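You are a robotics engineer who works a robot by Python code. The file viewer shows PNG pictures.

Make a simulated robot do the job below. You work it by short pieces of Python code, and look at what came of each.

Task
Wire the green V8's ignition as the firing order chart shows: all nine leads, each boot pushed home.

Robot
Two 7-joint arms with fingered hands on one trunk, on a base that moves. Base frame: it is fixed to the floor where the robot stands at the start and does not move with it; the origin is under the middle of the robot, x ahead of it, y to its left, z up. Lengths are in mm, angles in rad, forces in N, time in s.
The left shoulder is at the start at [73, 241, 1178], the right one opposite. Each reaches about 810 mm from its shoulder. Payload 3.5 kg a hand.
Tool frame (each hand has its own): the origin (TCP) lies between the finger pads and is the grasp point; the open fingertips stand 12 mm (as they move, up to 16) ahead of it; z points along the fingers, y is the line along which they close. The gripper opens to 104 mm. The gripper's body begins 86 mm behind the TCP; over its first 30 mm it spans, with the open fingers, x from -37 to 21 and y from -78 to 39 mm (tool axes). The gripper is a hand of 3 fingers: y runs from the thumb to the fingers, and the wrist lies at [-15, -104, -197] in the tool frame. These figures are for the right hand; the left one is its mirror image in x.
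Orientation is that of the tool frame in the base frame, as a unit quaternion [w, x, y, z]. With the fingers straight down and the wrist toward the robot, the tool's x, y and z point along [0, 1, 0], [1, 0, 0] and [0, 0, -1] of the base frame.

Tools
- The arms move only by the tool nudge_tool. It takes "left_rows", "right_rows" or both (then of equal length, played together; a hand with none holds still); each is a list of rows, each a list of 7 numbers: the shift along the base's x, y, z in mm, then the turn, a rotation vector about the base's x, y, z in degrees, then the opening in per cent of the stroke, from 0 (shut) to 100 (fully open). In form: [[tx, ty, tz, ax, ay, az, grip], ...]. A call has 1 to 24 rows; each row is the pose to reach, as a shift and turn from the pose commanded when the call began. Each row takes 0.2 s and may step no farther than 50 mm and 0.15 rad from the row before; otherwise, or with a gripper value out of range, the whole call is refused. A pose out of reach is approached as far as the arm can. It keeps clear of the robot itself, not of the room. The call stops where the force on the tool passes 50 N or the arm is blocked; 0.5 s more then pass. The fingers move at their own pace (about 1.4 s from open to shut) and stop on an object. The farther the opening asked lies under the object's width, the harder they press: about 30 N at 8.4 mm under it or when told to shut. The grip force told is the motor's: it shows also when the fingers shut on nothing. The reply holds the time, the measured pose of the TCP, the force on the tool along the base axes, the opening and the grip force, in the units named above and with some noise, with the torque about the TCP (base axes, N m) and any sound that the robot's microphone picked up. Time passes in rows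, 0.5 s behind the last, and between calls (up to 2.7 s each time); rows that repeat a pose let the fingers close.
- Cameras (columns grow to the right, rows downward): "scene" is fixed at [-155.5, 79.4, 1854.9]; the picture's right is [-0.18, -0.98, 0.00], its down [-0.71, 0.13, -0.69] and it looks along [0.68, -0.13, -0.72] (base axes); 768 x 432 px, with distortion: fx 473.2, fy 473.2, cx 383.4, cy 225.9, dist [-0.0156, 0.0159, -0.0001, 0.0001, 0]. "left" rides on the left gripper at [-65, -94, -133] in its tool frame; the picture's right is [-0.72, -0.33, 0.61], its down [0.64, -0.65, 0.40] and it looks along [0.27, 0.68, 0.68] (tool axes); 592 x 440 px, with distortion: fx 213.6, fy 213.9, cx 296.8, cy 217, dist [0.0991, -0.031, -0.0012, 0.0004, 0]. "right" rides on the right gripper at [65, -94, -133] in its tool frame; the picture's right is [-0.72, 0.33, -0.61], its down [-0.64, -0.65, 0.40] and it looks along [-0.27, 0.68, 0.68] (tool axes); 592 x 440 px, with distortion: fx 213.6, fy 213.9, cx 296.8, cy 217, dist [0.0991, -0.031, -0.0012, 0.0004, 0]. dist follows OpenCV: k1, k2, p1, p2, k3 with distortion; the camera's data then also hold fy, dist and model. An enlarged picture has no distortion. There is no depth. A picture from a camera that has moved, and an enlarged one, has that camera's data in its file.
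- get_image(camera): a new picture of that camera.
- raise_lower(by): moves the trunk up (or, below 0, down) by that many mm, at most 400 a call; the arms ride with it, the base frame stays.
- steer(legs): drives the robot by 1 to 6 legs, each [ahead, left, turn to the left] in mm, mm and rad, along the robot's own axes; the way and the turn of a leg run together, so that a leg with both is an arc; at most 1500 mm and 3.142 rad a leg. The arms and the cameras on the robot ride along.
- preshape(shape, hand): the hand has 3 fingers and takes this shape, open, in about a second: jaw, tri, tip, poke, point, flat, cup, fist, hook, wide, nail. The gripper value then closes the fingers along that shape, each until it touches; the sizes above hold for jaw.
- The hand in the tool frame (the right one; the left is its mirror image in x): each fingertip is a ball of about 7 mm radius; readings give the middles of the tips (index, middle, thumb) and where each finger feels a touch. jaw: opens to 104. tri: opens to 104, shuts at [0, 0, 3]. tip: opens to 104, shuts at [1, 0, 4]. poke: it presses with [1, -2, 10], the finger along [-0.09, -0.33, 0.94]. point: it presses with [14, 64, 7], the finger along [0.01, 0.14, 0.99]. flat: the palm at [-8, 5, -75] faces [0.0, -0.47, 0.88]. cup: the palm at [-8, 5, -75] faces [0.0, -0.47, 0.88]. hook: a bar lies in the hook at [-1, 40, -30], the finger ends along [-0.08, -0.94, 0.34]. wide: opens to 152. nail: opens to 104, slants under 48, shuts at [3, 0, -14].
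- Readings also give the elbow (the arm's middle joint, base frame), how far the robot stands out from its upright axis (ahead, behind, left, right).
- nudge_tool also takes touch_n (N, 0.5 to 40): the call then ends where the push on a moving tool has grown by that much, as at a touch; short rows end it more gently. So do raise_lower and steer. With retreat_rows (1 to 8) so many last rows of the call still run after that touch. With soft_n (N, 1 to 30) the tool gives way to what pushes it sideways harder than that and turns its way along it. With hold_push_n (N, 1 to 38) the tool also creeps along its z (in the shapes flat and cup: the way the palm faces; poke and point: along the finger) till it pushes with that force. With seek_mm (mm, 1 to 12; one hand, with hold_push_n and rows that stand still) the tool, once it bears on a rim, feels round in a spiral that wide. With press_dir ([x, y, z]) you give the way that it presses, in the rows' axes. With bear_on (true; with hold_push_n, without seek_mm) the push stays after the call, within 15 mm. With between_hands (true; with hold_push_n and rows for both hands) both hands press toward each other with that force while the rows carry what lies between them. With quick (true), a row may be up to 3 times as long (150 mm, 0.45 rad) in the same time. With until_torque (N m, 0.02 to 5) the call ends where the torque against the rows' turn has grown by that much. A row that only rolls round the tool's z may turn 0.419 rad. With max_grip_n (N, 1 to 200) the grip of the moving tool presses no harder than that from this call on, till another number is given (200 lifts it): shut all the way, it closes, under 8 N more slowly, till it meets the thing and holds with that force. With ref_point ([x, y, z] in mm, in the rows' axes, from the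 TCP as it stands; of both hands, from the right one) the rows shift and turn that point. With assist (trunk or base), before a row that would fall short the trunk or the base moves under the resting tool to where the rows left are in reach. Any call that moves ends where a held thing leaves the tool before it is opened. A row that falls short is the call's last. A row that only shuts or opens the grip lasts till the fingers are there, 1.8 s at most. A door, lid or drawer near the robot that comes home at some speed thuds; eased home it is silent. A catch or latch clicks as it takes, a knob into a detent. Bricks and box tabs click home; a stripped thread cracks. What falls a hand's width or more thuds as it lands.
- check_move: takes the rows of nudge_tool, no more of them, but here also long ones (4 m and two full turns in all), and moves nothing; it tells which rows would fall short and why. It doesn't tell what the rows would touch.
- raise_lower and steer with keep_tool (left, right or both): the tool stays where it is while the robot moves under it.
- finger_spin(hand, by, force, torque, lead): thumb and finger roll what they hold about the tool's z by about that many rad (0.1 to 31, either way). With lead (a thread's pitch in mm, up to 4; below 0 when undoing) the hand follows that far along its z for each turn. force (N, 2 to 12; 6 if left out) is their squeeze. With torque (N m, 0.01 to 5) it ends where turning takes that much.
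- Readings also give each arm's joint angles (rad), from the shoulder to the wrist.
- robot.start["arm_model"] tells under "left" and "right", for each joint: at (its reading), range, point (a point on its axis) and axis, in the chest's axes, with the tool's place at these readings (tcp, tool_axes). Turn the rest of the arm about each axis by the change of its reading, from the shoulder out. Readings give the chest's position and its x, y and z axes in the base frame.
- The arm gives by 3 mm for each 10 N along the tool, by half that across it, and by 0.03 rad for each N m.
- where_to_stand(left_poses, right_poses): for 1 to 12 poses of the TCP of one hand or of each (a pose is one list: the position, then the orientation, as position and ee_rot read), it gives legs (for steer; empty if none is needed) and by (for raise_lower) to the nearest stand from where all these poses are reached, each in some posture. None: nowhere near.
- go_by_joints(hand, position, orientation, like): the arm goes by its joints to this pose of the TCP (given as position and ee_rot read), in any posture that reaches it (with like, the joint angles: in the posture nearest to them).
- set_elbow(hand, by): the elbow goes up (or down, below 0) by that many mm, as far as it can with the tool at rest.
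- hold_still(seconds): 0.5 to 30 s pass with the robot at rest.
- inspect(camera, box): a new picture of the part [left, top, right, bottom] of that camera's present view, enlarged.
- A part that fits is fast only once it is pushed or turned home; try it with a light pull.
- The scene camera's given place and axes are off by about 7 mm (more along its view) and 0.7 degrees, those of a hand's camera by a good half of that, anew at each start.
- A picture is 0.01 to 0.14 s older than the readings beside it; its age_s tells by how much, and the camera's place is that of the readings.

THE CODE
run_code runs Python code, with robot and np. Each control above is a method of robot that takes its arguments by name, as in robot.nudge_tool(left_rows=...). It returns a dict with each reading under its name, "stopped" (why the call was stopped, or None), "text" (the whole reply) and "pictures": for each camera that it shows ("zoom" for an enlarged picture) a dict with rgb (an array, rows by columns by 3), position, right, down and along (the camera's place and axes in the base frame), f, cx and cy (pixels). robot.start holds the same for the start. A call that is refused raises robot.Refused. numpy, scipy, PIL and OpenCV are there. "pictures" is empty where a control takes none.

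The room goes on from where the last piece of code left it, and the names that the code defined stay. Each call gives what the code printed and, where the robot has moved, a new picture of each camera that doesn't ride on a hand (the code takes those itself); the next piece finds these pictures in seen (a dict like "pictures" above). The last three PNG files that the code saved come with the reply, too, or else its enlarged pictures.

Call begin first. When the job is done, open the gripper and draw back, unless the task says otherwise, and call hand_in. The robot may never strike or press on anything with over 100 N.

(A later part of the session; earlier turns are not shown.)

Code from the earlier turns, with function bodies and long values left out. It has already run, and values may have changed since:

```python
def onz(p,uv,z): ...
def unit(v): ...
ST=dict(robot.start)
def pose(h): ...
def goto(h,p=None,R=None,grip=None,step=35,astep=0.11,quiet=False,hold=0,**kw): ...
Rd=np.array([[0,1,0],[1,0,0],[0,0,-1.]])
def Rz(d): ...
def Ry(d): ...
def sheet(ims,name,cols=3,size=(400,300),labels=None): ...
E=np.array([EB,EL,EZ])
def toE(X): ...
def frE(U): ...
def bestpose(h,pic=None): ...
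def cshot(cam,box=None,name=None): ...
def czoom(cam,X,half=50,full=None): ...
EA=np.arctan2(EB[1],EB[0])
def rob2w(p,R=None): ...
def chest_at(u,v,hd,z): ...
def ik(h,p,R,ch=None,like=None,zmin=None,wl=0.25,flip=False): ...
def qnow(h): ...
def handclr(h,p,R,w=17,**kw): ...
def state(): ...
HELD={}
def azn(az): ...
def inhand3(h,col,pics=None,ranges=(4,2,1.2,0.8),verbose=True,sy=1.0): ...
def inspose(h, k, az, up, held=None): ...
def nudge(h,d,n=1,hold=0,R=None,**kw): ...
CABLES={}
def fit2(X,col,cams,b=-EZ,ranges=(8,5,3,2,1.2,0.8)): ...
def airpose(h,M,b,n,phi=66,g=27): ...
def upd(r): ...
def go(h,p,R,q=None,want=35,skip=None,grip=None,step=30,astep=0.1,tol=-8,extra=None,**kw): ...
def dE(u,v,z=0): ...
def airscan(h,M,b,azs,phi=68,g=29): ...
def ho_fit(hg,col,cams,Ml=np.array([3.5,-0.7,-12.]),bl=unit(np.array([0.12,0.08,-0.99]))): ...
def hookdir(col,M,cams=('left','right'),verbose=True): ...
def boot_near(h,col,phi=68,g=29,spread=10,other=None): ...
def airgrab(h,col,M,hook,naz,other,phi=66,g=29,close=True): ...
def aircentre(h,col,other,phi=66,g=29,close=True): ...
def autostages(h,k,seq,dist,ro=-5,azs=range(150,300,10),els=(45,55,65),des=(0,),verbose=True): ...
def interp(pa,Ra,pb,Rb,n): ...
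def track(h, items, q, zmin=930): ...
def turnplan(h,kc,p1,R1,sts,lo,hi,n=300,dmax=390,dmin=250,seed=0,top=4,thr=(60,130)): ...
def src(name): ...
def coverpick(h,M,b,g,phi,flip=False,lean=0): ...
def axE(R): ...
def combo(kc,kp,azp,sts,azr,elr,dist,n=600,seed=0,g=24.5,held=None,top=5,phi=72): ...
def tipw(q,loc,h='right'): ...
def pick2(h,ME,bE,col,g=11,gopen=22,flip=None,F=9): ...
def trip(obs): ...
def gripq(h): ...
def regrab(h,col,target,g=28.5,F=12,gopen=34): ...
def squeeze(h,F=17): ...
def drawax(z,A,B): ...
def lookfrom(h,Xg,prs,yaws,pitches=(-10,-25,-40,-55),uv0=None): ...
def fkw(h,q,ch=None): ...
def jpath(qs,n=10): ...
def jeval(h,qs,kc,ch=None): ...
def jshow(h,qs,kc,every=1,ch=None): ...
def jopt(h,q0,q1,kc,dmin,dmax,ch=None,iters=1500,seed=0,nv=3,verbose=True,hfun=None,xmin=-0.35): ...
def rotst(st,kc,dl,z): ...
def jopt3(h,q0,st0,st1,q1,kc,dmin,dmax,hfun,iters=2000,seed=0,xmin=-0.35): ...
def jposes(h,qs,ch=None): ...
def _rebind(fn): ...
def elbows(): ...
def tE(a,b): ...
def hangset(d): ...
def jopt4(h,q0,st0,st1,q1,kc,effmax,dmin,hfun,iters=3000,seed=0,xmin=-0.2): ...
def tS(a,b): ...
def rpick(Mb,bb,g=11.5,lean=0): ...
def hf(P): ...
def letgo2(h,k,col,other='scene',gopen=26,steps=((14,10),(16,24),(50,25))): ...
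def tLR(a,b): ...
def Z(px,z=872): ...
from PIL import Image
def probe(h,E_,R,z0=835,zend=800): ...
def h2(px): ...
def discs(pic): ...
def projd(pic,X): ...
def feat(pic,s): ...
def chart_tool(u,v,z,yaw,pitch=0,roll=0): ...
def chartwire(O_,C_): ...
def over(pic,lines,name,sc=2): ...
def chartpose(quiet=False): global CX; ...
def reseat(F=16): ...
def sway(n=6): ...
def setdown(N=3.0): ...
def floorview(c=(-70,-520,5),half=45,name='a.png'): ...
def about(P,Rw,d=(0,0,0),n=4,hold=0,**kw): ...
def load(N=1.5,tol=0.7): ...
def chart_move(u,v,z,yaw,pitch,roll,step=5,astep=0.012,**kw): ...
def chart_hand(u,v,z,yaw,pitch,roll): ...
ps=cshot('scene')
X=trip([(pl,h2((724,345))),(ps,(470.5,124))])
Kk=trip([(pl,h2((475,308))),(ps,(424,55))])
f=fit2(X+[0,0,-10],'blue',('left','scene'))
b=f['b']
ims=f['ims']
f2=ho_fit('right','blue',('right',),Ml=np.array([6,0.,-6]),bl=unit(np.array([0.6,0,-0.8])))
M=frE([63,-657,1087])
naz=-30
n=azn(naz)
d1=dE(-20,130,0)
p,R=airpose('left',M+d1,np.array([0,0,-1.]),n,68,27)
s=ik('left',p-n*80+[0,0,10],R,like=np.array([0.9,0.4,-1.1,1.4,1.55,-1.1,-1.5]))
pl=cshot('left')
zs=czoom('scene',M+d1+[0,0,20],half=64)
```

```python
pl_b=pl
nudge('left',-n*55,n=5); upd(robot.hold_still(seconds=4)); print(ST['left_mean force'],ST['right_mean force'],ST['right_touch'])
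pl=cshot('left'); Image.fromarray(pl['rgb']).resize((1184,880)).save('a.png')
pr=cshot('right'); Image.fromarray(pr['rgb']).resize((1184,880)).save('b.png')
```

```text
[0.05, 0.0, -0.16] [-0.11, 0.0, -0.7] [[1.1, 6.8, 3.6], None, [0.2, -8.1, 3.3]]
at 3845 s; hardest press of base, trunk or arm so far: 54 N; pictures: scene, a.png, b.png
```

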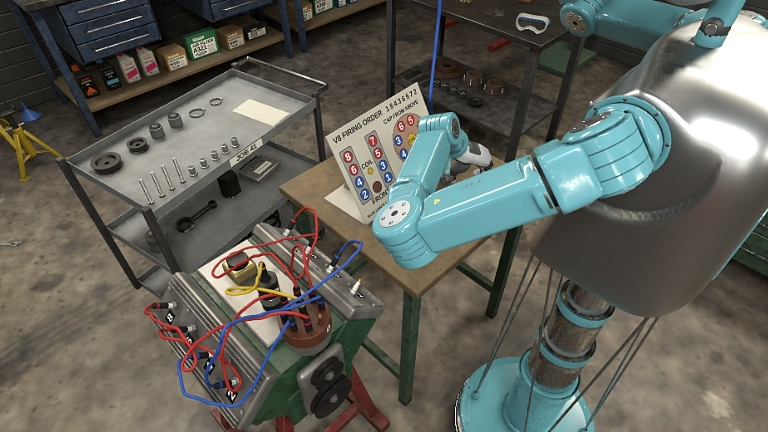

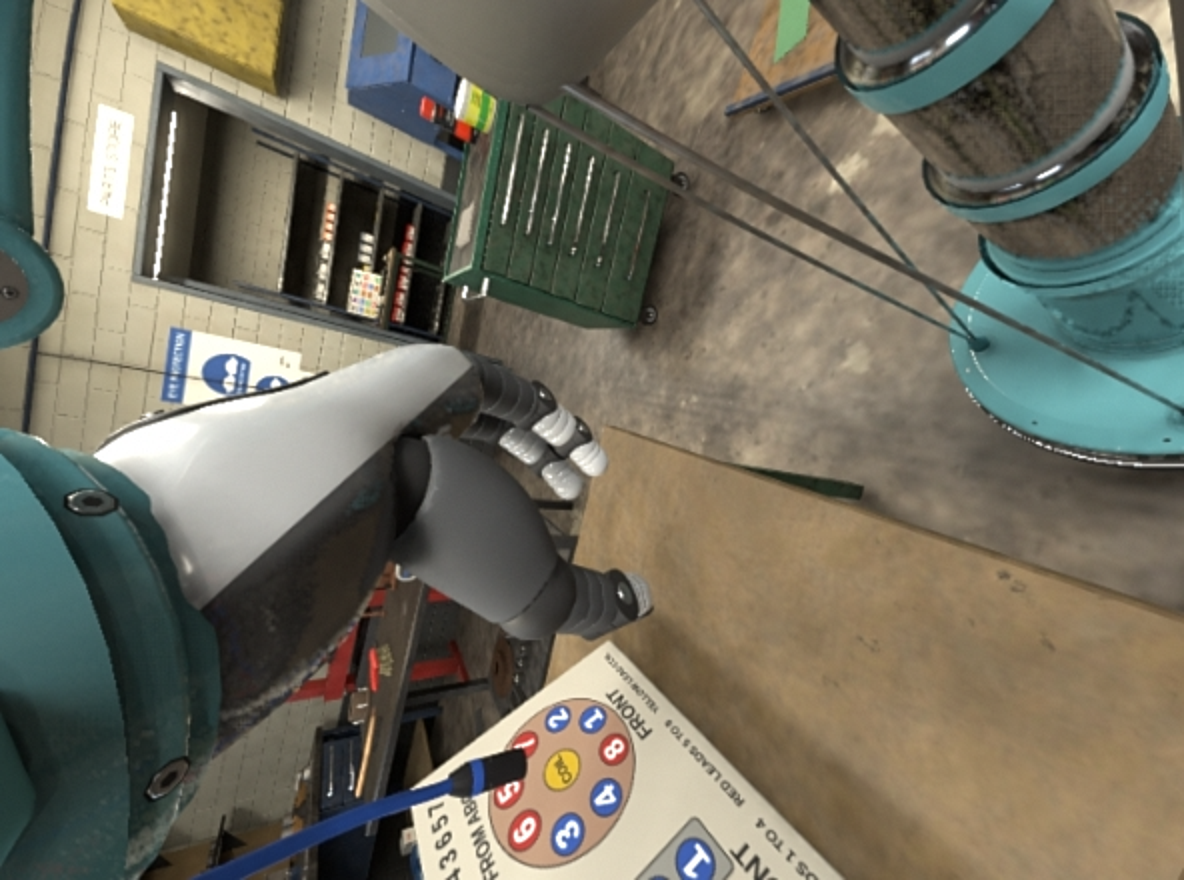

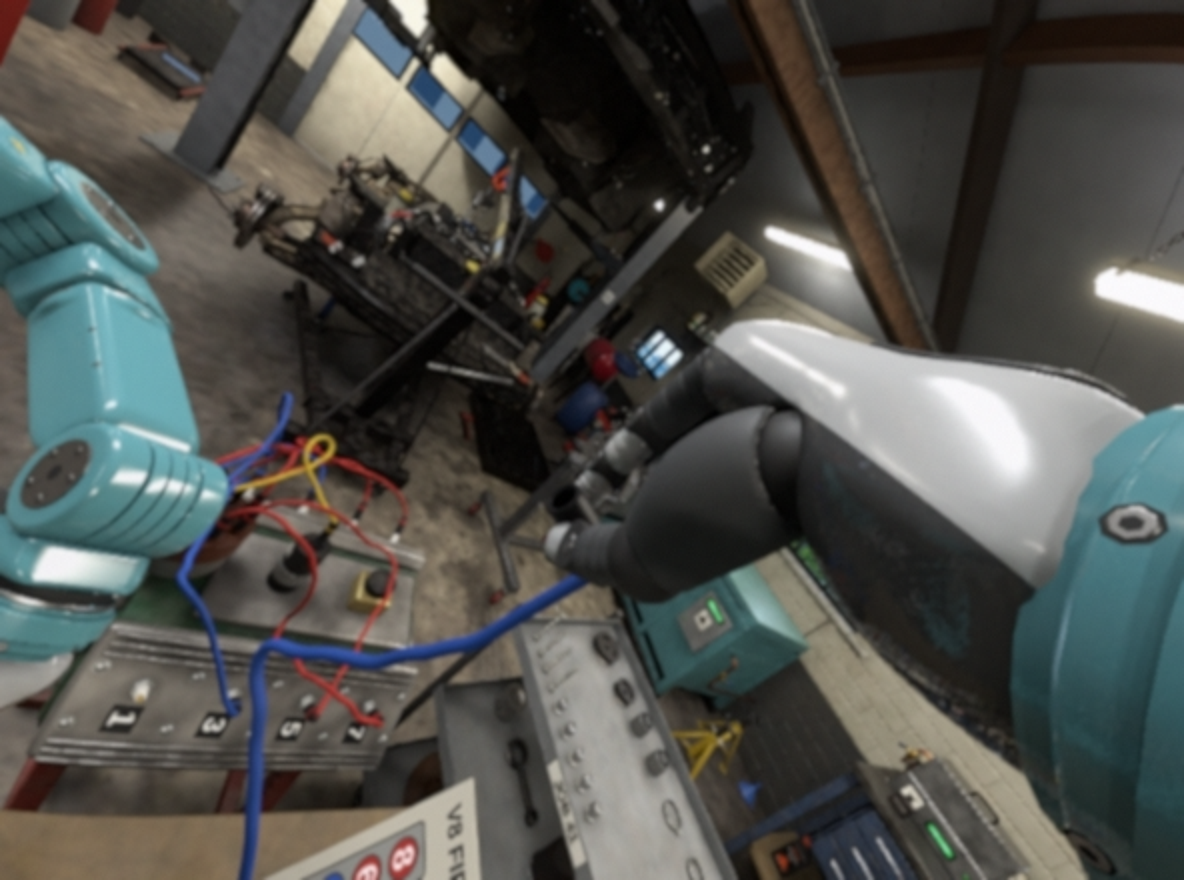

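```python
Mb=trip([(pl_b,h2((558,730))),(pl,h2((525,764)))]); Bd=trip([(pl_b,h2((509,741))),(pl,h2((478,776)))]); print(toE(Mb).round(),toE(Bd).round())
for zz in (1280,1310,1340): print(zz,toE(onz(pr,h2((262,648)),zz)).round())
ps=cshot('scene')
for px in ((440,10),(437,40),(434,70),(432,100)): print(px,toE(trip([(pr,h2((262,648))),(ps,px)])).round())
upd(robot.hold_still(seconds=5))
pr2=cshot('right'); pl2=cshot('left')
Image.fromarray(np.vstack([np.hstack([pl['rgb'],pr['rgb']]),np.hstack([pl2['rgb'],pr2['rgb']])])).save('a.png')
```

```text
[ 116. -538. 1083.] [ 113. -537. 1114.]
1280 [  33. -400. 1280.]
1310 [  24. -419. 1310.]
1340 [  16. -438. 1340.]
(440, 10) [  20. -485. 1460.]
(437, 40) [  21. -465. 1413.]
(434, 70) [  22. -444. 1363.]
(432, 100) [  21. -422. 1311.]
at 3850 s; hardest press of base, trunk or arm so far: 54 N; pictures: scene, a.png
```

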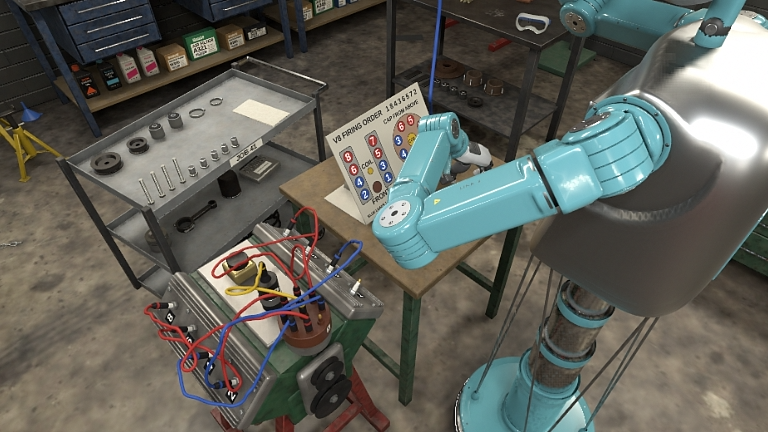

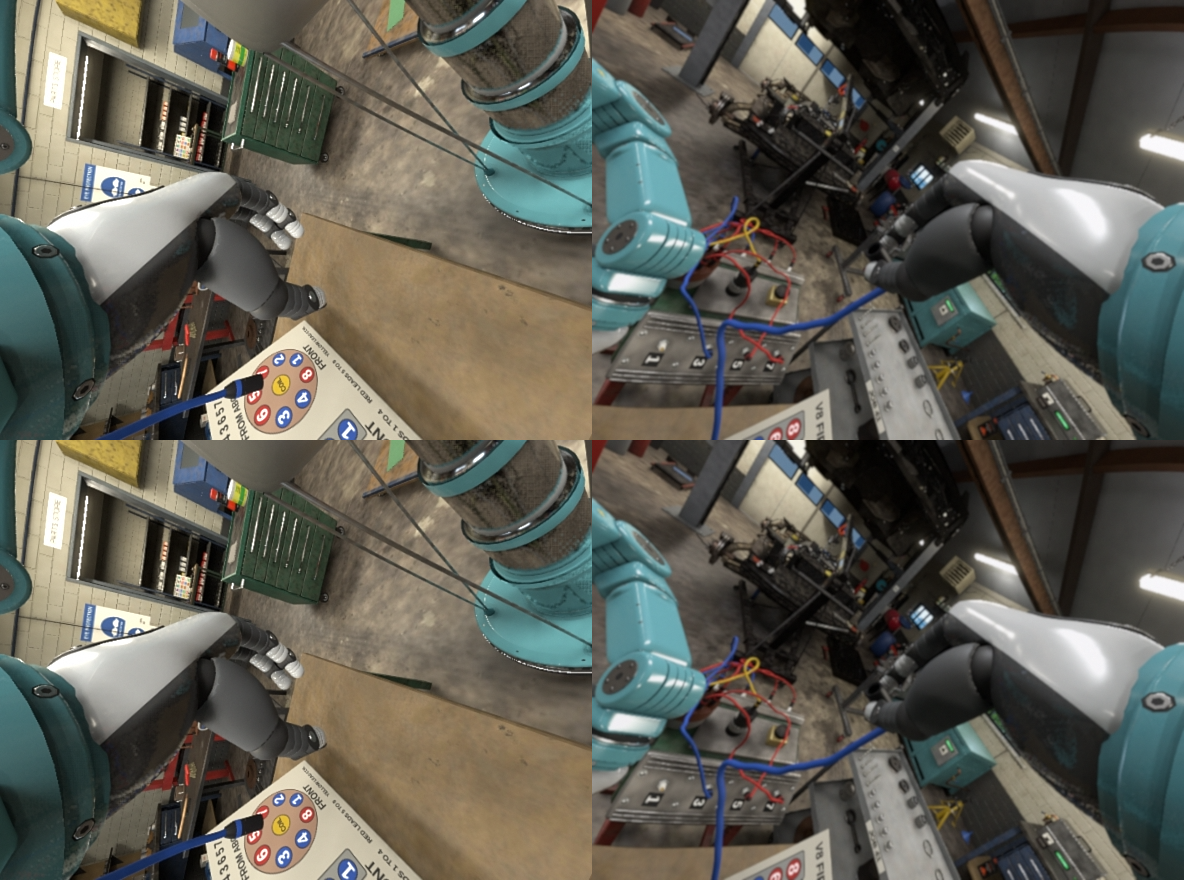

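```python
nudge('left',dE(-40,30,0),n=4)
best=[]
for yaw in (-20,-10,0):
  for x in (430,480):
    for y in (-60,0,50):
      for pit in (-15,-25):
          pt_,Rt_=rob2w([x,y,1545],Rz(yaw)@Ry(pit)@Rd); s=ik('right',pt_,Rt_)
          if s is not None: best.append((round(float(s['score']),2),yaw,x,y,pit,s['q'].round(1).tolist()))
best.sort(reverse=True); print(best[:6])
pt_,Rt_=rob2w([470,-10,1550],Rz(-5)@Ry(-20)@Rd); s=ik('right',pt_,Rt_); print(s['score'],s['q'])
go('right',pt_,Rt_,q=s['q'],step=10,astep=0.045)
upd(robot.hold_still(seconds=8)); state(); print(ST['right_touch'])
pl=cshot('left'); Image.fromarray(pl['rgb']).resize((1184,880)).save('a.png')
pr=cshot('right'); Image.fromarray(pr['rgb']).resize((1184,880)).save('b.png')
```

```text
[(0.41, 0, 480, -60, -25, [2.2, 0.5, -1.5, 1.9, 1.1, -1.5, 1.4]), (0.4, 0, 480, -60, -15, [2.2, 0.4, -1.5, 1.7, 1.3, -1.5, 1.3]), (0.4, 0, 430, -60, -15, [2.4, 0.5, -1.6, 1.9, 1.5, -1.5, 1.4]), (0.4, 0, 430, -60, -25, [2.4, 0.5, -1.6, 2.0, 1.3, -1.5, 1.6]), (0.39, 0, 480, 50, -25, [2.2, 0.1, -1.6, 1.6, 1.1, -1.5, 1.5]), (0.39, 0, 480, 0, -15, [2.2, 0.2, -1.6, 1.6, 1.3, -1.5, 1.4])]
0.38232464023680535 [ 2.356  0.238 -1.669  1.683  1.335 -1.523  1.52 ]
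t 3867 stance [-428. -511.   -0.] chest z 1463.9
  L E [-114.1 -428.7 1124.4] F [0.8, -0.3, 0.1] w 45.1 gf 0.1 q [ 0.78  0.85 -1.18  2.14  1.38 -0.98 -1.15]
  R E [  42.6 -524.1 1549.5] F [0.2, 0.1, -0.3] w 11.1 gf 7.8 q [ 2.13  0.23 -1.39  1.68  1.13 -1.76  1.43]
[[0.9, 8.7, 4.7], None, [-0.1, -6.8, 3.0]]
at 3867 s; hardest press of base, trunk or arm so far: 54 N; pictures: scene, a.png, b.png
```

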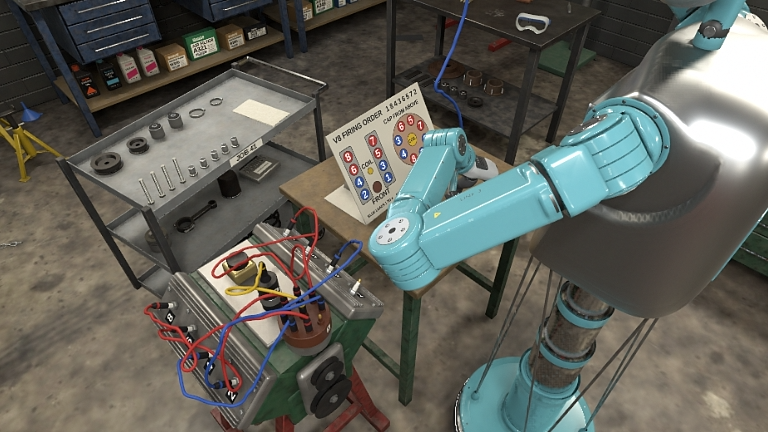

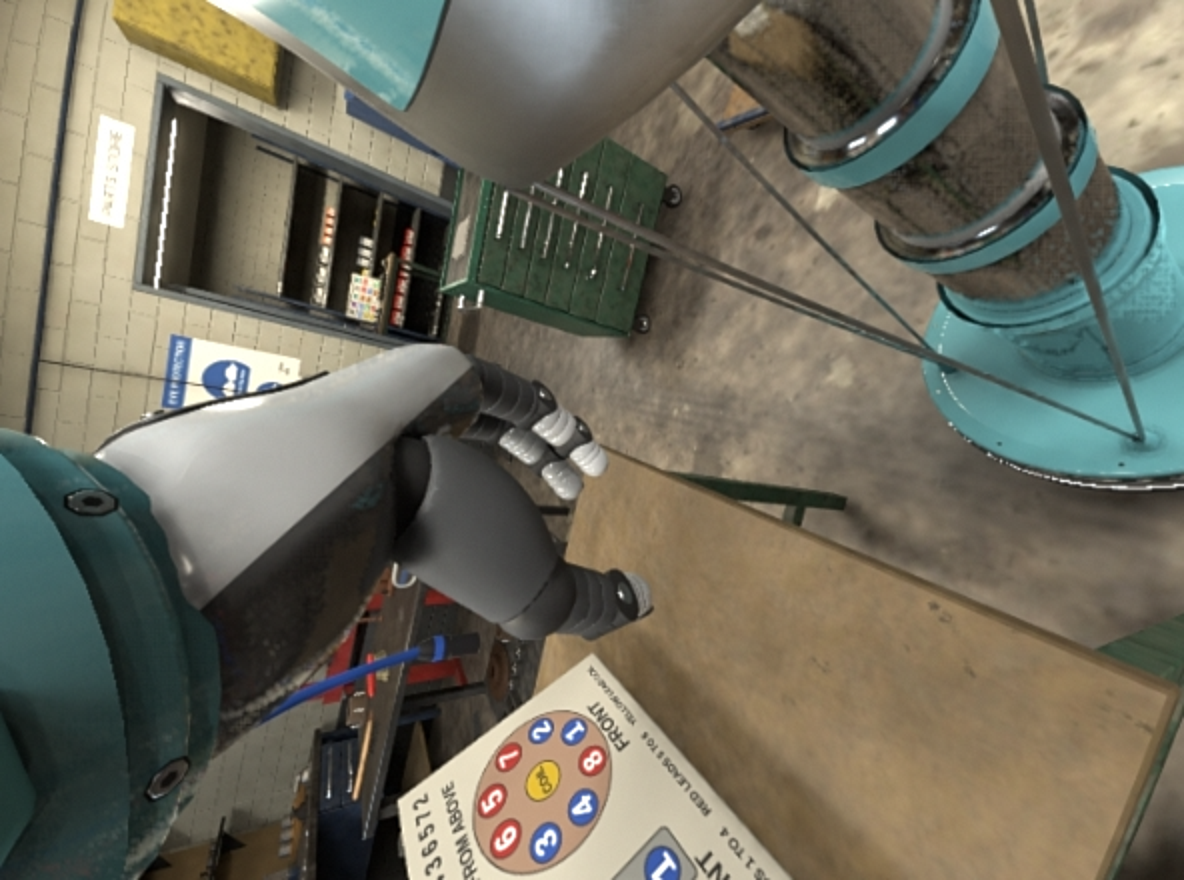

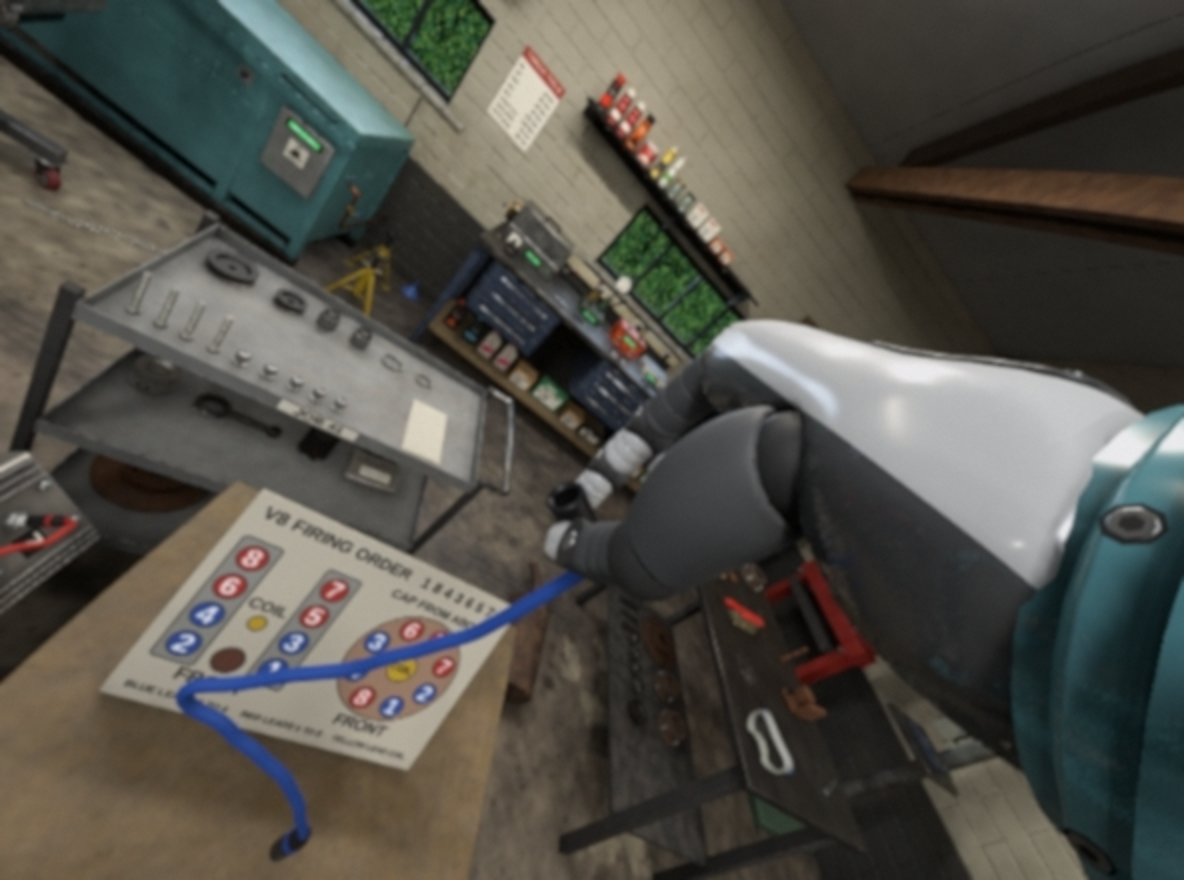

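```python
ps=cshot('scene')
Bd=trip([(pl,h2((439,648))),(pr,h2((293,842)))]); Mb=trip([(pl,h2((478,643))),(pr,h2((277,855)))]); Kk=trip([(pr,h2((185,695))),(ps,(436,84))])
print(toE(Bd).round(),toE(Mb).round(),'kink',toE(Kk).round())
f=fit2(Bd+[0,0,-8],'blue',('left','right')); M=f['M']; b=f['b']
_=hookdir('blue',M); print(_)
airscan('left',M,np.array([0,0,-1.]),range(-30,75,15))
```

```text
[  49. -598. 1124.] [  49. -598. 1094.] kink [  37. -458. 1327.]
boot at E [  50.8 -599.2 1093.4] axis E [-0.005  0.001 -1.   ] edges 109 115
boot at E [  50.9 -599.1 1093.5] axis E [-0.003  0.002 -1.   ] edges 107 116
  hook [(70, 15, 111), (100, 26, 102)] t 
{'M': array([ 862.818, -334.71 , 1093.464]), 'b': array([-0.003, -0.   , -1.   ]), 'P': {'R': 7.9, 'b0': 28.0, 'b1': 34.0, 'L': 44.5, 'r': 4.8}, 'n': 107, 'N': 116, 'ims': [<PIL.Image.Image image mode=RGB size=336x336 at 0x7FEFA4366490>, <PIL.Image.Image image mode=RGB size=336x336 at 0x7FEFA4365DB0>], 'qs': [{'rgb': array([[[77, 68, 58],
        [77, 68, 58],
        [78, 70, 59],
        ...,
        [65, 52, 42],
        [65, 53, 43],
        [65, 51, 41]],

       [[78, 68, 58],
        [78, 69, 59],
        [78, 70, 58],
        ...,
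        [65, 51, 42],
        [65, 52, 42],
        [66, 52, 42]],

       [[78, 69, 58],
        [79, 70, 59],
        [79, 70, 59],
        ...,
        [67, 53, 44],
        [67, 54, 44],
        [67, 54, 44]],

       ...,

       [[50, 48, 45],
        [48, 46, 42],
        [46, 45, 40],
        ...,
        [92, 91, 90],
        [90, 90, 88],
        [89, 89, 88]],

       [[54, 52, 47],
        [51, 49, 44],
        [49, 48, 43],
        ...,
        [91, 89, 87],
        [92, 90, 89],
        [90, 90, 89]],

       [[59, 56, 51],
        [56, 53, 48],
        [55, 52, 47],
        ...,
        [91, 89, 88],
        [91, 90, 88],
        [90, 90, 89]]], shape=(336, 336, 3), dtype=uint8), 'position': array([ 507.132, -195.465, 1226.137]), 'right': array([-0.365, -0.931,  0.   ]), 'down': array([-0.259,  0.102, -0.96 ]), 'along': array([ 0.894, -0.35 , -0.278]), 'f': np.float64(1590.950265964906), 'cx': 167.5, 'cy': 167.5, 'lum': array([[2.501, 2.502, 2.503, ..., 2.461, 2.461, 2.464],
       [2.506, 2.507, 2.508, ..., 2.463, 2.464, 2.466],
       [2.513, 2.513, 2.515, ..., 2.465, 2.468, 2.471],
       ...,
       [2.014, 2.008, 2.001, ..., 2.331, 2.323, 2.317],
       [2.054, 2.045, 2.029, ..., 2.338, 2.33 , 2.322],
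       [2.077, 2.067, 2.047, ..., 2.341, 2.333, 2.325]], shape=(336, 336), dtype=float32), 'chr': array([[0., 0., 0., ..., 0., 0., 0.],
       [0., 0., 0., ..., 0., 0., 0.],
       [0., 0., 0., ..., 0., 0., 0.],
       ...,
       [0., 0., 0., ..., 0., 0., 0.],
       [0., 0., 0., ..., 0., 0., 0.],
       [0., 0., 0., ..., 0., 0., 0.]], shape=(336, 336), dtype=float32)}, {'rgb': array([[[ 59,  51,  39],
        [ 62,  54,  41],
        [ 65,  56,  42],
        ...,
        [121, 103,  79],
        [121, 103,  79],
        [121, 103,  80]],

       [[ 61,  53,  41],
        [ 64,  56,  43],
        [ 67,  56,  44],
        ...,
        [123, 104,  80],
        [122, 104,  80],
        [122, 103,  80]],

       [[ 64,  55,  43],
        [ 68,  57,  45],
        [ 70,  58,  47],
        ...,
        [123, 104,  80],
        [123, 103,  79],
        [123, 104,  80]],

       ...,

       [[ 97,  83,  63],
        [ 97,  83,  63],
        [ 97,  84,  64],
        ...,
        [  0,   0,   0],
        [  0,   0,   0],
        [  0,   0,   0]],

       [[ 97,  83,  63],
        [ 96,  83,  63],
        [ 98,  85,  65],
        ...,
        [  0,   0,   0],
        [  0,   0,   0],
        [  0,   0,   0]],

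       [[ 98,  84,  64],
        [ 96,  84,  63],
        [ 98,  85,  65],
        ...,
        [  0,   0,   0],
        [  0,   0,   0],
        [  0,   0,   0]]], shape=(336, 336, 3), dtype=uint8), 'position': array([ 665.928, -285.883, 1640.102]), 'right': array([-0.241, -0.971,  0.   ]), 'down': array([-0.905,  0.225, -0.361]), 'along': array([ 0.35 , -0.087, -0.933]), 'f': np.float64(2250.320055520087), 'cx': 167.5, 'cy': 167.5, 'lum': array([[2.407, 2.426, 2.467, ..., 3.098, 3.098, 3.098],
       [2.42 , 2.438, 2.476, ..., 3.098, 3.098, 3.098],
       [2.45 , 2.466, 2.497, ..., 3.098, 3.098, 3.098],
       ...,
       [2.865, 2.863, 2.858, ..., 1.265, 1.265, 1.265],
       [2.857, 2.855, 2.852, ..., 1.265, 1.265, 1.265],
       [2.855, 2.853, 2.851, ..., 1.265, 1.265, 1.265]], shape=(336, 336), dtype=float32), 'chr': array([[0., 0., 0., ..., 0., 0., 0.],
       [0., 0., 0., ..., 0., 0., 0.],
       [0., 0., 0., ..., 0., 0., 0.],
       ...,
       [0., 0., 0., ..., 0., 0., 0.],
       [0., 0., 0., ..., 0., 0., 0.],
       [0., 0., 0., ..., 0., 0., 0.]], shape=(336, 336), dtype=float32)}], 'pics': [{'position': array([ 507.132, -195.465, 1226.137]), 'right': array([-0.464,  0.291, -0.836]), 'down': array([ 0.697,  0.703, -0.142]), 'along': array([ 0.547, -0.649, -0.529]), 'f': 1310.6, 'cx': 762.9, 'cy': -408.6, 'age_s': 0.035, 'rgb': array([[[ 49,  42,  34],
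        [ 48,  41,  33],
        [ 47,  41,  33],
        ...,
        [ 68,  66,  65],
        [ 70,  68,  66],
        [ 69,  67,  65]],

       [[ 47,  40,  31],
        [ 47,  41,  32],
        [ 48,  41,  33],
        ...,
        [ 68,  66,  65],
        [ 68,  65,  64],
        [ 69,  67,  66]],

       [[ 48,  41,  32],
        [ 47,  40,  32],
        [ 47,  40,  31],
        ...,
        [ 70,  67,  66],
        [ 70,  67,  66],
        [ 68,  66,  65]],

       ...,

       [[ 56,  53,  42],
        [ 56,  53,  43],
        [ 55,  52,  43],
        ...,
        [209, 171, 143],
        [200, 166, 141],
        [173, 143, 120]],

       [[ 55,  51,  41],
        [ 54,  51,  41],
        [ 55,  52,  43],
        ...,
        [196, 164, 139],
        [147, 122, 102],
        [ 97,  78,  63]],

       [[ 54,  50,  41],
        [ 55,  52,  43],
        [ 55,  53,  44],
        ...,
        [131, 104,  83],
        [ 79,  63,  49],
        [ 63,  55,  47]]], shape=(444, 592, 3), dtype=uint8), 'tool': (array([ 630.907, -285.296, 1124.616]), array([[ 0.927,  0.071,  0.369],
       [ 0.066, -0.997,  0.026],
       [ 0.37 ,  0.001, -0.929]]))}, {'position': array([ 665.928, -285.883, 1640.102]), 'right': array([ 0.422, -0.591,  0.688]), 'down': array([-0.111, -0.786, -0.608]), 'along': array([ 0.9  ,  0.18 , -0.397]), 'f': 1351.9, 'cx': 1176.0, 'cy': -874.8, 'age_s': 0.035, 'rgb': array([[[ 84,  68,  53],
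        [ 83,  68,  52],
        [ 83,  69,  52],
        ...,
        [181, 174, 157],
        [181, 174, 158],
        [182, 173, 158]],

       [[ 83,  68,  52],
        [ 82,  68,  51],
        [ 82,  68,  51],
        ...,
        [180, 173, 156],
        [180, 172, 156],
        [181, 171, 156]],

       [[ 83,  69,  52],
        [ 82,  67,  51],
        [ 82,  68,  50],
        ...,
        [180, 172, 156],
        [180, 172, 156],
        [180, 170, 155]],

       ...,

       [[110,  92,  71],
        [111,  93,  71],
        [110,  92,  71],
        ...,
        [119,  99,  71],
        [118,  99,  71],
        [118, 100,  72]],

       [[111,  92,  70],
        [111,  92,  71],
        [111,  93,  72],
        ...,
        [117,  98,  70],
        [117,  98,  70],
        [118, 100,  72]],

       [[111,  91,  69],
        [110,  91,  69],
        [111,  92,  72],
        ...,
        [117,  98,  70],
        [116,  98,  70],
        [117,  99,  71]]], shape=(444, 592, 3), dtype=uint8), 'tool': (array([ 814.83 , -277.55 , 1549.414]), array([[-0.478,  0.826,  0.298],
       [ 0.878,  0.449,  0.164],
       [ 0.001,  0.34 , -0.94 ]]))}]}
-30 [-0.5 -0.9 -0. ] (0.42, array([ 1. ,  0.1, -1.2,  1.1,  1.5, -1.1, -1.4])) 0.43 [289. 306.]
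-15 [-0.3 -1.  -0. ] (0.42, array([ 1. ,  0.1, -1.2,  1.3,  1.2, -1. , -1. ])) 0.43 [296. 328.]
0 [ 0. -1. -0.] (0.42, array([ 0.9,  0.1, -1.2,  1.4,  0.9, -1. , -0.6])) 0.43 [298. 351.]
15 [ 0.3 -1.  -0. ] (0.42, array([ 0.9,  0.1, -1.2,  1.5,  0.6, -1. , -0.2])) 0.42 [291. 346.]
30 [ 0.5 -0.9  0. ] (0.42, array([ 0.9,  0.1, -1.2,  1.5,  0.4, -1.2,  0.1])) 0.36 [285. 340.]
45 [ 0.7 -0.7  0. ] (0.35, array([ 1.1,  0. , -1.5,  1.4,  0.4, -1.3,  0.6])) 0.2 [279. 334.]
60 [ 0.9 -0.5  0. ] (0.24, array([ 1.1, -0.1, -1.4,  1.3,  0.3, -1.4,  0.8])) 0.03 [274. 327.]
at 3867 s; hardest press of base, trunk or arm so far: 54 N; pictures: 5321_zoom.png, 5323_zoom.png, 5325_zoom.png
```

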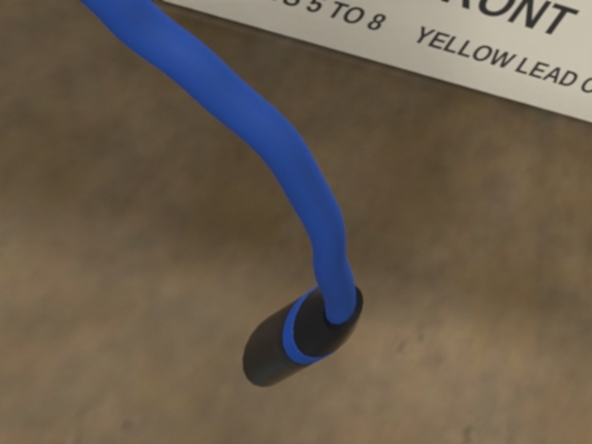

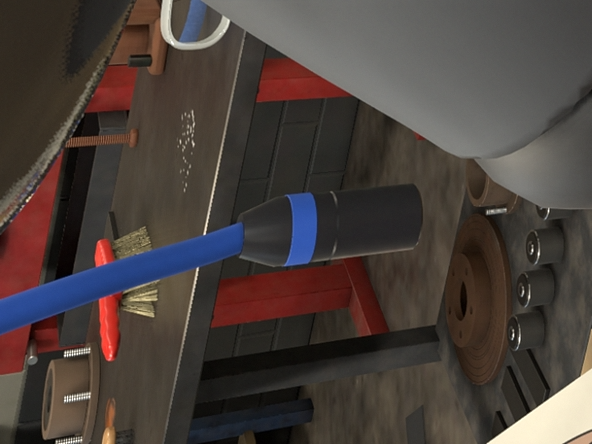

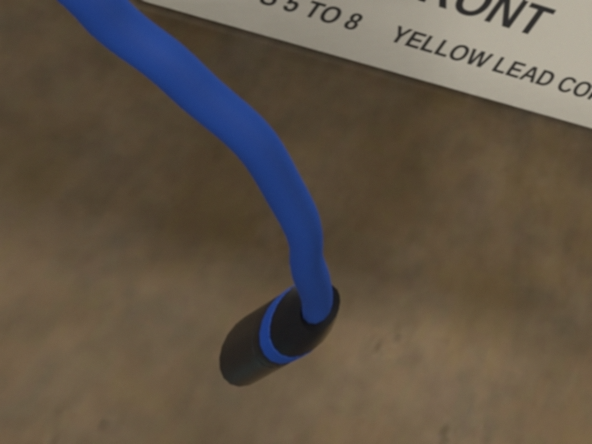

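```python
_=None
naz=42; n=azn(naz); b=np.array([0,0,-1.])
CABLES['hang']=np.r_[np.linspace(M,Kk,20),np.linspace(Kk,pose('right')[0],20)]
p,R=airpose('left',M,b,n,68,27)
s=ik('left',p-n*80+[0,0,5],R,like=np.array([1.0,0.0,-1.4,1.5,0.4,-1.3,0.5])); print(s['score'],s['q'],toE(s['elbow']))
go('left',p-n*80+[0,0,5],R,q=s['q'],grip=46,want=30)
CABLES.pop('hang')
upd(robot.hold_still(seconds=2))
f=fit2(M-b*22,'blue',('left','right')); print(toE(f['M']),f['n'],f['N'])
pl=cshot('left'); Image.fromarray(pl['rgb']).resize((1184,880)).save('a.png'); state()
```

```text
0.17824412417318578 [ 0.978 -0.129 -1.445  1.479  0.276 -1.392  0.583] [-158.115 -338.615 1298.928]
boot at E [  50.9 -599.3 1093.4] axis E [-0.004  0.008 -1.   ] edges 53 61
[  50.899 -599.26  1093.432] 53 61
t 3872 stance [-428. -511.   -0.] chest z 1464.7
  L E [  -8.8 -656.5 1128. ] F [0.2, 0.5, -0.3] w 45.1 gf 0.2 q [ 0.94 -0.14 -1.4   1.46  0.24 -1.39  0.54]
  R E [  42.1 -525.2 1550.3] F [0.1, -0.5, -0.7] w 11.1 gf 8.0 q [ 2.12  0.23 -1.39  1.68  1.13 -1.75  1.43]
at 3872 s; hardest press of base, trunk or arm so far: 54 N; pictures: scene, a.png
```

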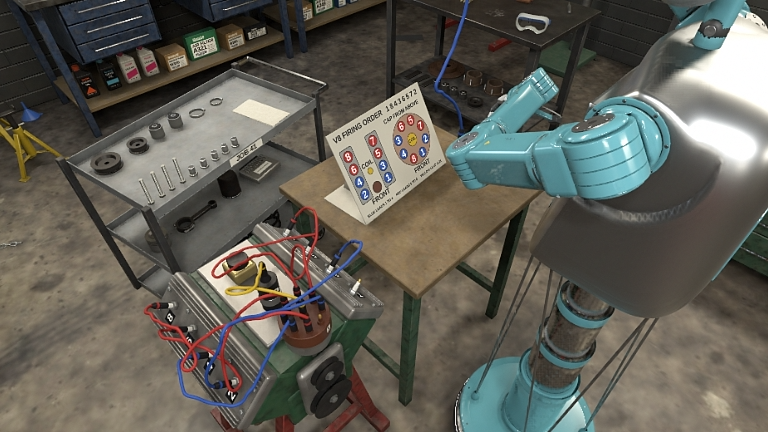

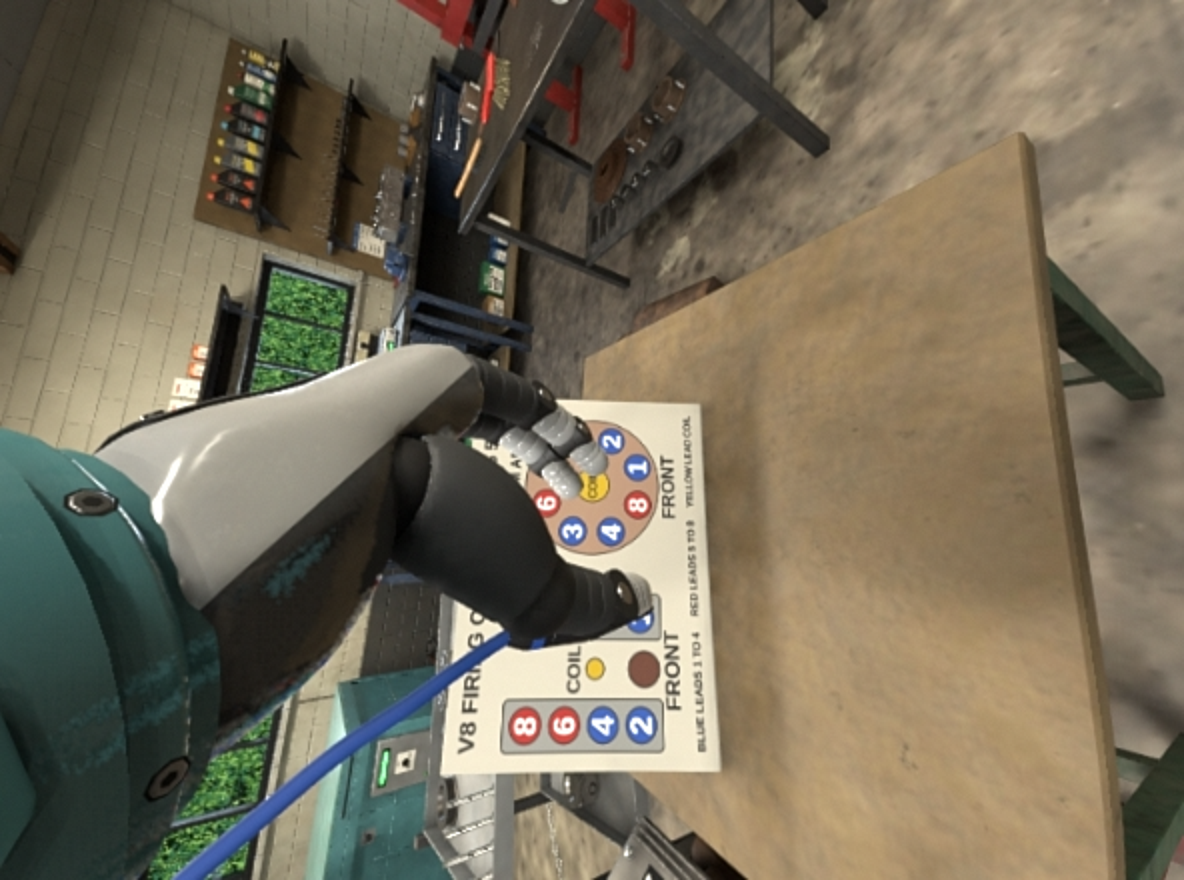

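```python
M=f['M']; p,R=airpose('left',M,b,n,68,27)
goto('left',p-n*35,R,step=12,quiet=True)
goto('left',p-n*1,R,step=8,quiet=True,hold=3)
pt,Rt=bestpose('left'); HELD['left']=(Rt.T@(M-pt),Rt.T@b)
fb=boot_near('left','blue',68,27,other=None)
pl=cshot('left'); Image.fromarray(pl['rgb']).resize((1184,880)).save('a.png')
```

```text
err [-0.1  0.5 -0.8] axis [-0.35  0.02  0.94] edges 62 63 E [  49.6 -600.1 1094.9]
at 3875 s; hardest press of base, trunk or arm so far: 54 N; pictures: scene, a.png
```

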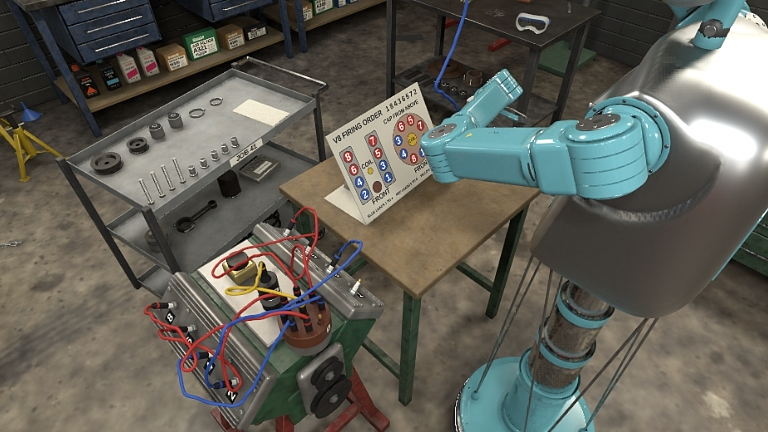

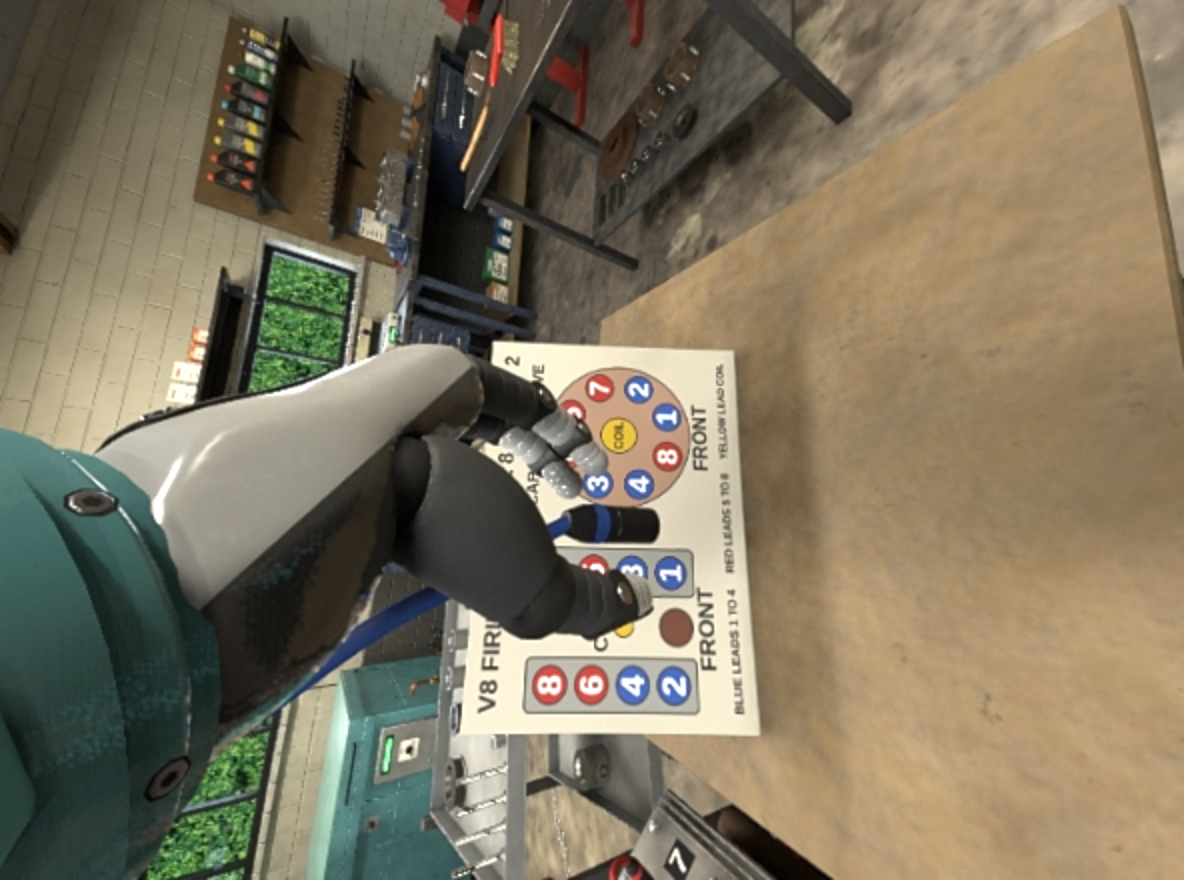

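```python
r=regrab('left','blue',(-1.0,0,-1.8),g=27)
print(gripq('left'),HELD['left'],ST['left_fingertips'],ST['right_touch'],ST['right_grip_width'])
```

```text
err [ 0.2  0.7 -0.5] axis [-0.35  0.02  0.94] edges 63 63 E [  50.  -600.1 1094.6]
  err [-0.8 -0.4 -2. ] axis [-0.35  0.02  0.94] edges 63 63 E [  49.3 -599.5 1095.7]
  5N (8.8, [0.2, -0.1], 0.1) [[-5.5, 6.0, 5.4], [5.8, 6.1, 3.5], [-0.4, -8.4, 3.0]]
  12N (5.8, [0.7, 0.2], 1.1) [[-5.6, 5.6, 5.8], [5.8, 6.7, 3.9], [0.1, -8.0, 2.9]]
  left mouth [-7.7 -1.6 28.1] axis [-0.259 -0.03   0.966] held at s=25.4 c [-1.1 -0.9  3.5] edges 39 39 moved 3.7 mm 9.2 deg
(5.8, [0.7, 0.2], 1.1) (array([-7.713, -1.626, 28.096]), array([-0.259, -0.03 ,  0.966])) [[-8.2, 9.7, 4.7], [7.7, 9.6, 3.7], [0.2, -12.9, 3.2]] [[1.1, 7.8, 3.9], None, [0.0, -7.0, 2.6]] 11.1
at 3883 s; hardest press of base, trunk or arm so far: 54 N; pictures: scene, 5344_zoom.png, 5347_zoom.png, 5352_zoom.png
```

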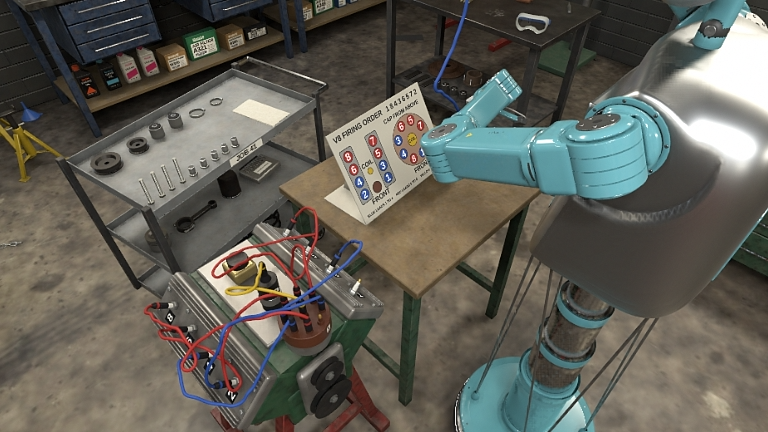

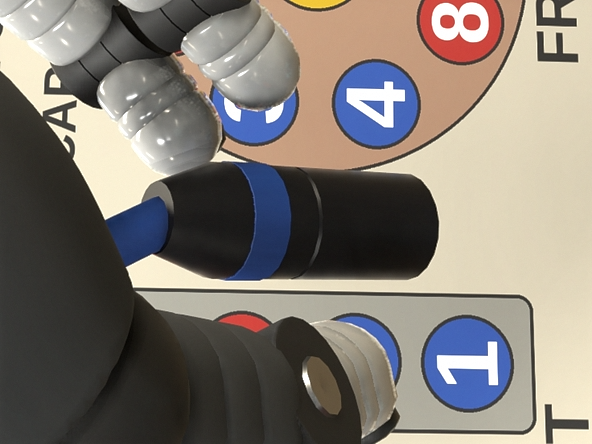

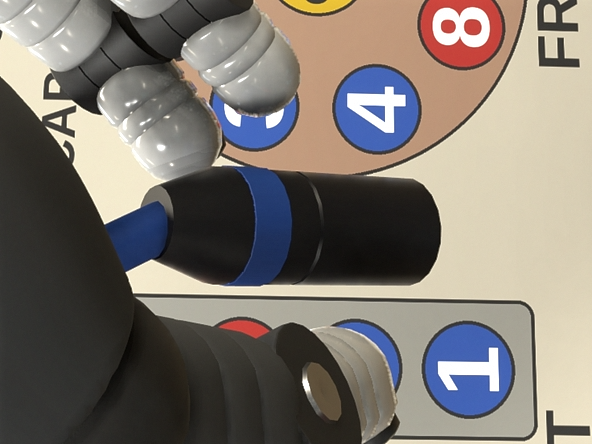

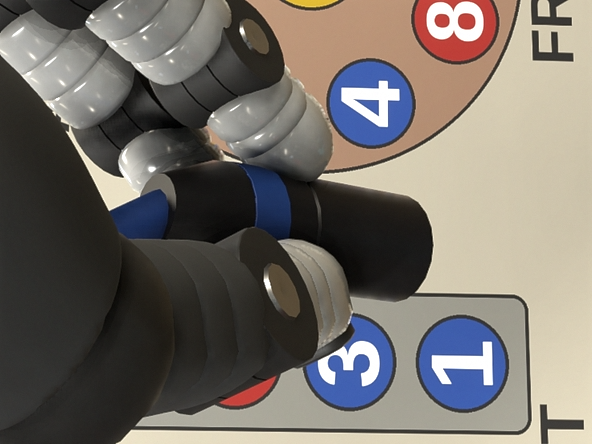

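```python
squeeze('left',14)
f=inhand3('left','blue')
k='c1'; sv_=dict(CABLES)
for a in range(206,228,3):
    p,R=inspose('left',k,a,0); c1_=handclr('left',p,R); c2_=handclr('left',p,R,w=23)
    CABLES.clear(); c3_=handclr('left',p,R); c4_=handclr('left',p,R,w=23); CABLES.update(sv_)
    print(a,np.round([c1_[0],c2_[0],c1_[1],c3_[0],c4_[0]],1))
az=216
off=pose('right')[0]-pose('left')[0]; offr=Rz(-np.degrees(EA))@off; print(offr)
out=[]
for u in (-380,-420):
 for v in (150,220,290,350):
  for hd in (-40,-50,-60,-70):
   for cz in (1380,1430):
    st=(u,v,hd,cz); ch=chest_at(*st); p,R=inspose('left',k,az,0); p6,R6=inspose('left',k,az,70)
    s=ik('left',p,R,ch=ch,zmin=1080); s6=ik('left',p6,R6,ch=ch,zmin=1080)
    if not(s and s6): continue
    for ry in (-25,-10):
        pr_=p+Rz(np.degrees(EA)-100)@offr+[0,0,-15]; Rr_=Rz(np.degrees(EA)+hd+ry)@Ry(-20)@Rd
        sr=ik('right',pr_,Rr_,ch=ch); sr6=ik('right',pr_+[0,0,70],Rr_,ch=ch)
        if sr and sr6: out.append((round(float(min(s['score'],s6['score'],sr['score'],sr6['score'])),2),st,ry,s['q'].round(1).tolist(),sr['q'].round(1).tolist()))
out.sort(reverse=True)
for o_ in out[:4]+[o for o in out if o[1][2]+o[2]<=-75][:4]: print(o_)
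```

```text
ask 14 got 14.3 (6.2, [0.4, 0.9], 0.4)
  left mouth [-7.5 -1.1 28.5] axis [-0.259 -0.03   0.965] held at s=25.9 c [-0.8 -0.3  3.6] edges 39 39 moved 0.7 mm 0.1 deg
206 [-2.2 -3.7 31.2 -1.2 -3.4]
209 [-0.8 -2.4 31.8 -0.3 -2.4]
212 [ 0.7 -1.2 32.3  0.7 -1.2]
215 [ 1.8  0.1 32.6  1.8  0.1]
218 [ 3.   1.4 33.   3.   1.4]
221 [ 1.6  2.  33.4  4.3  2.9]
224 [-0.   0.2 33.8  3.8  4.4]
227 [-1.7 -1.6 34.3  2.   3.3]
[ -6.773  73.546 425.4  ]
(0.38, (-380, 350, -40, 1380), -10, [1.0, 0.1, -1.2, 1.0, 1.4, -0.9, -1.3], [2.0, 0.2, -1.6, 1.5, 1.0, -1.6, 1.5])
(0.37, (-380, 290, -40, 1430), -10, [0.8, 0.2, -1.2, 1.1, 1.4, -0.9, -1.3], [2.1, 0.1, -1.8, 1.6, 1.1, -1.5, 1.7])
(0.36, (-380, 290, -40, 1380), -10, [0.9, 0.3, -1.2, 1.4, 1.3, -1.0, -1.1], [2.2, 0.1, -1.7, 1.5, 1.2, -1.5, 1.6])
(0.35, (-420, 350, -40, 1380), -10, [1.0, 0.1, -1.2, 0.8, 1.5, -1.0, -1.4], [2.0, 0.1, -1.5, 1.3, 0.9, -1.5, 1.4])
(-0.04, (-380, 350, -50, 1430), -25, [0.8, 0.3, -1.1, 1.1, 1.4, -0.9, -1.3], [1.8, -0.3, -1.4, 1.0, 0.7, -1.8, 1.5])
at 3883 s; hardest press of base, trunk or arm so far: 54 N; pictures: scene, 5356_zoom.png
```

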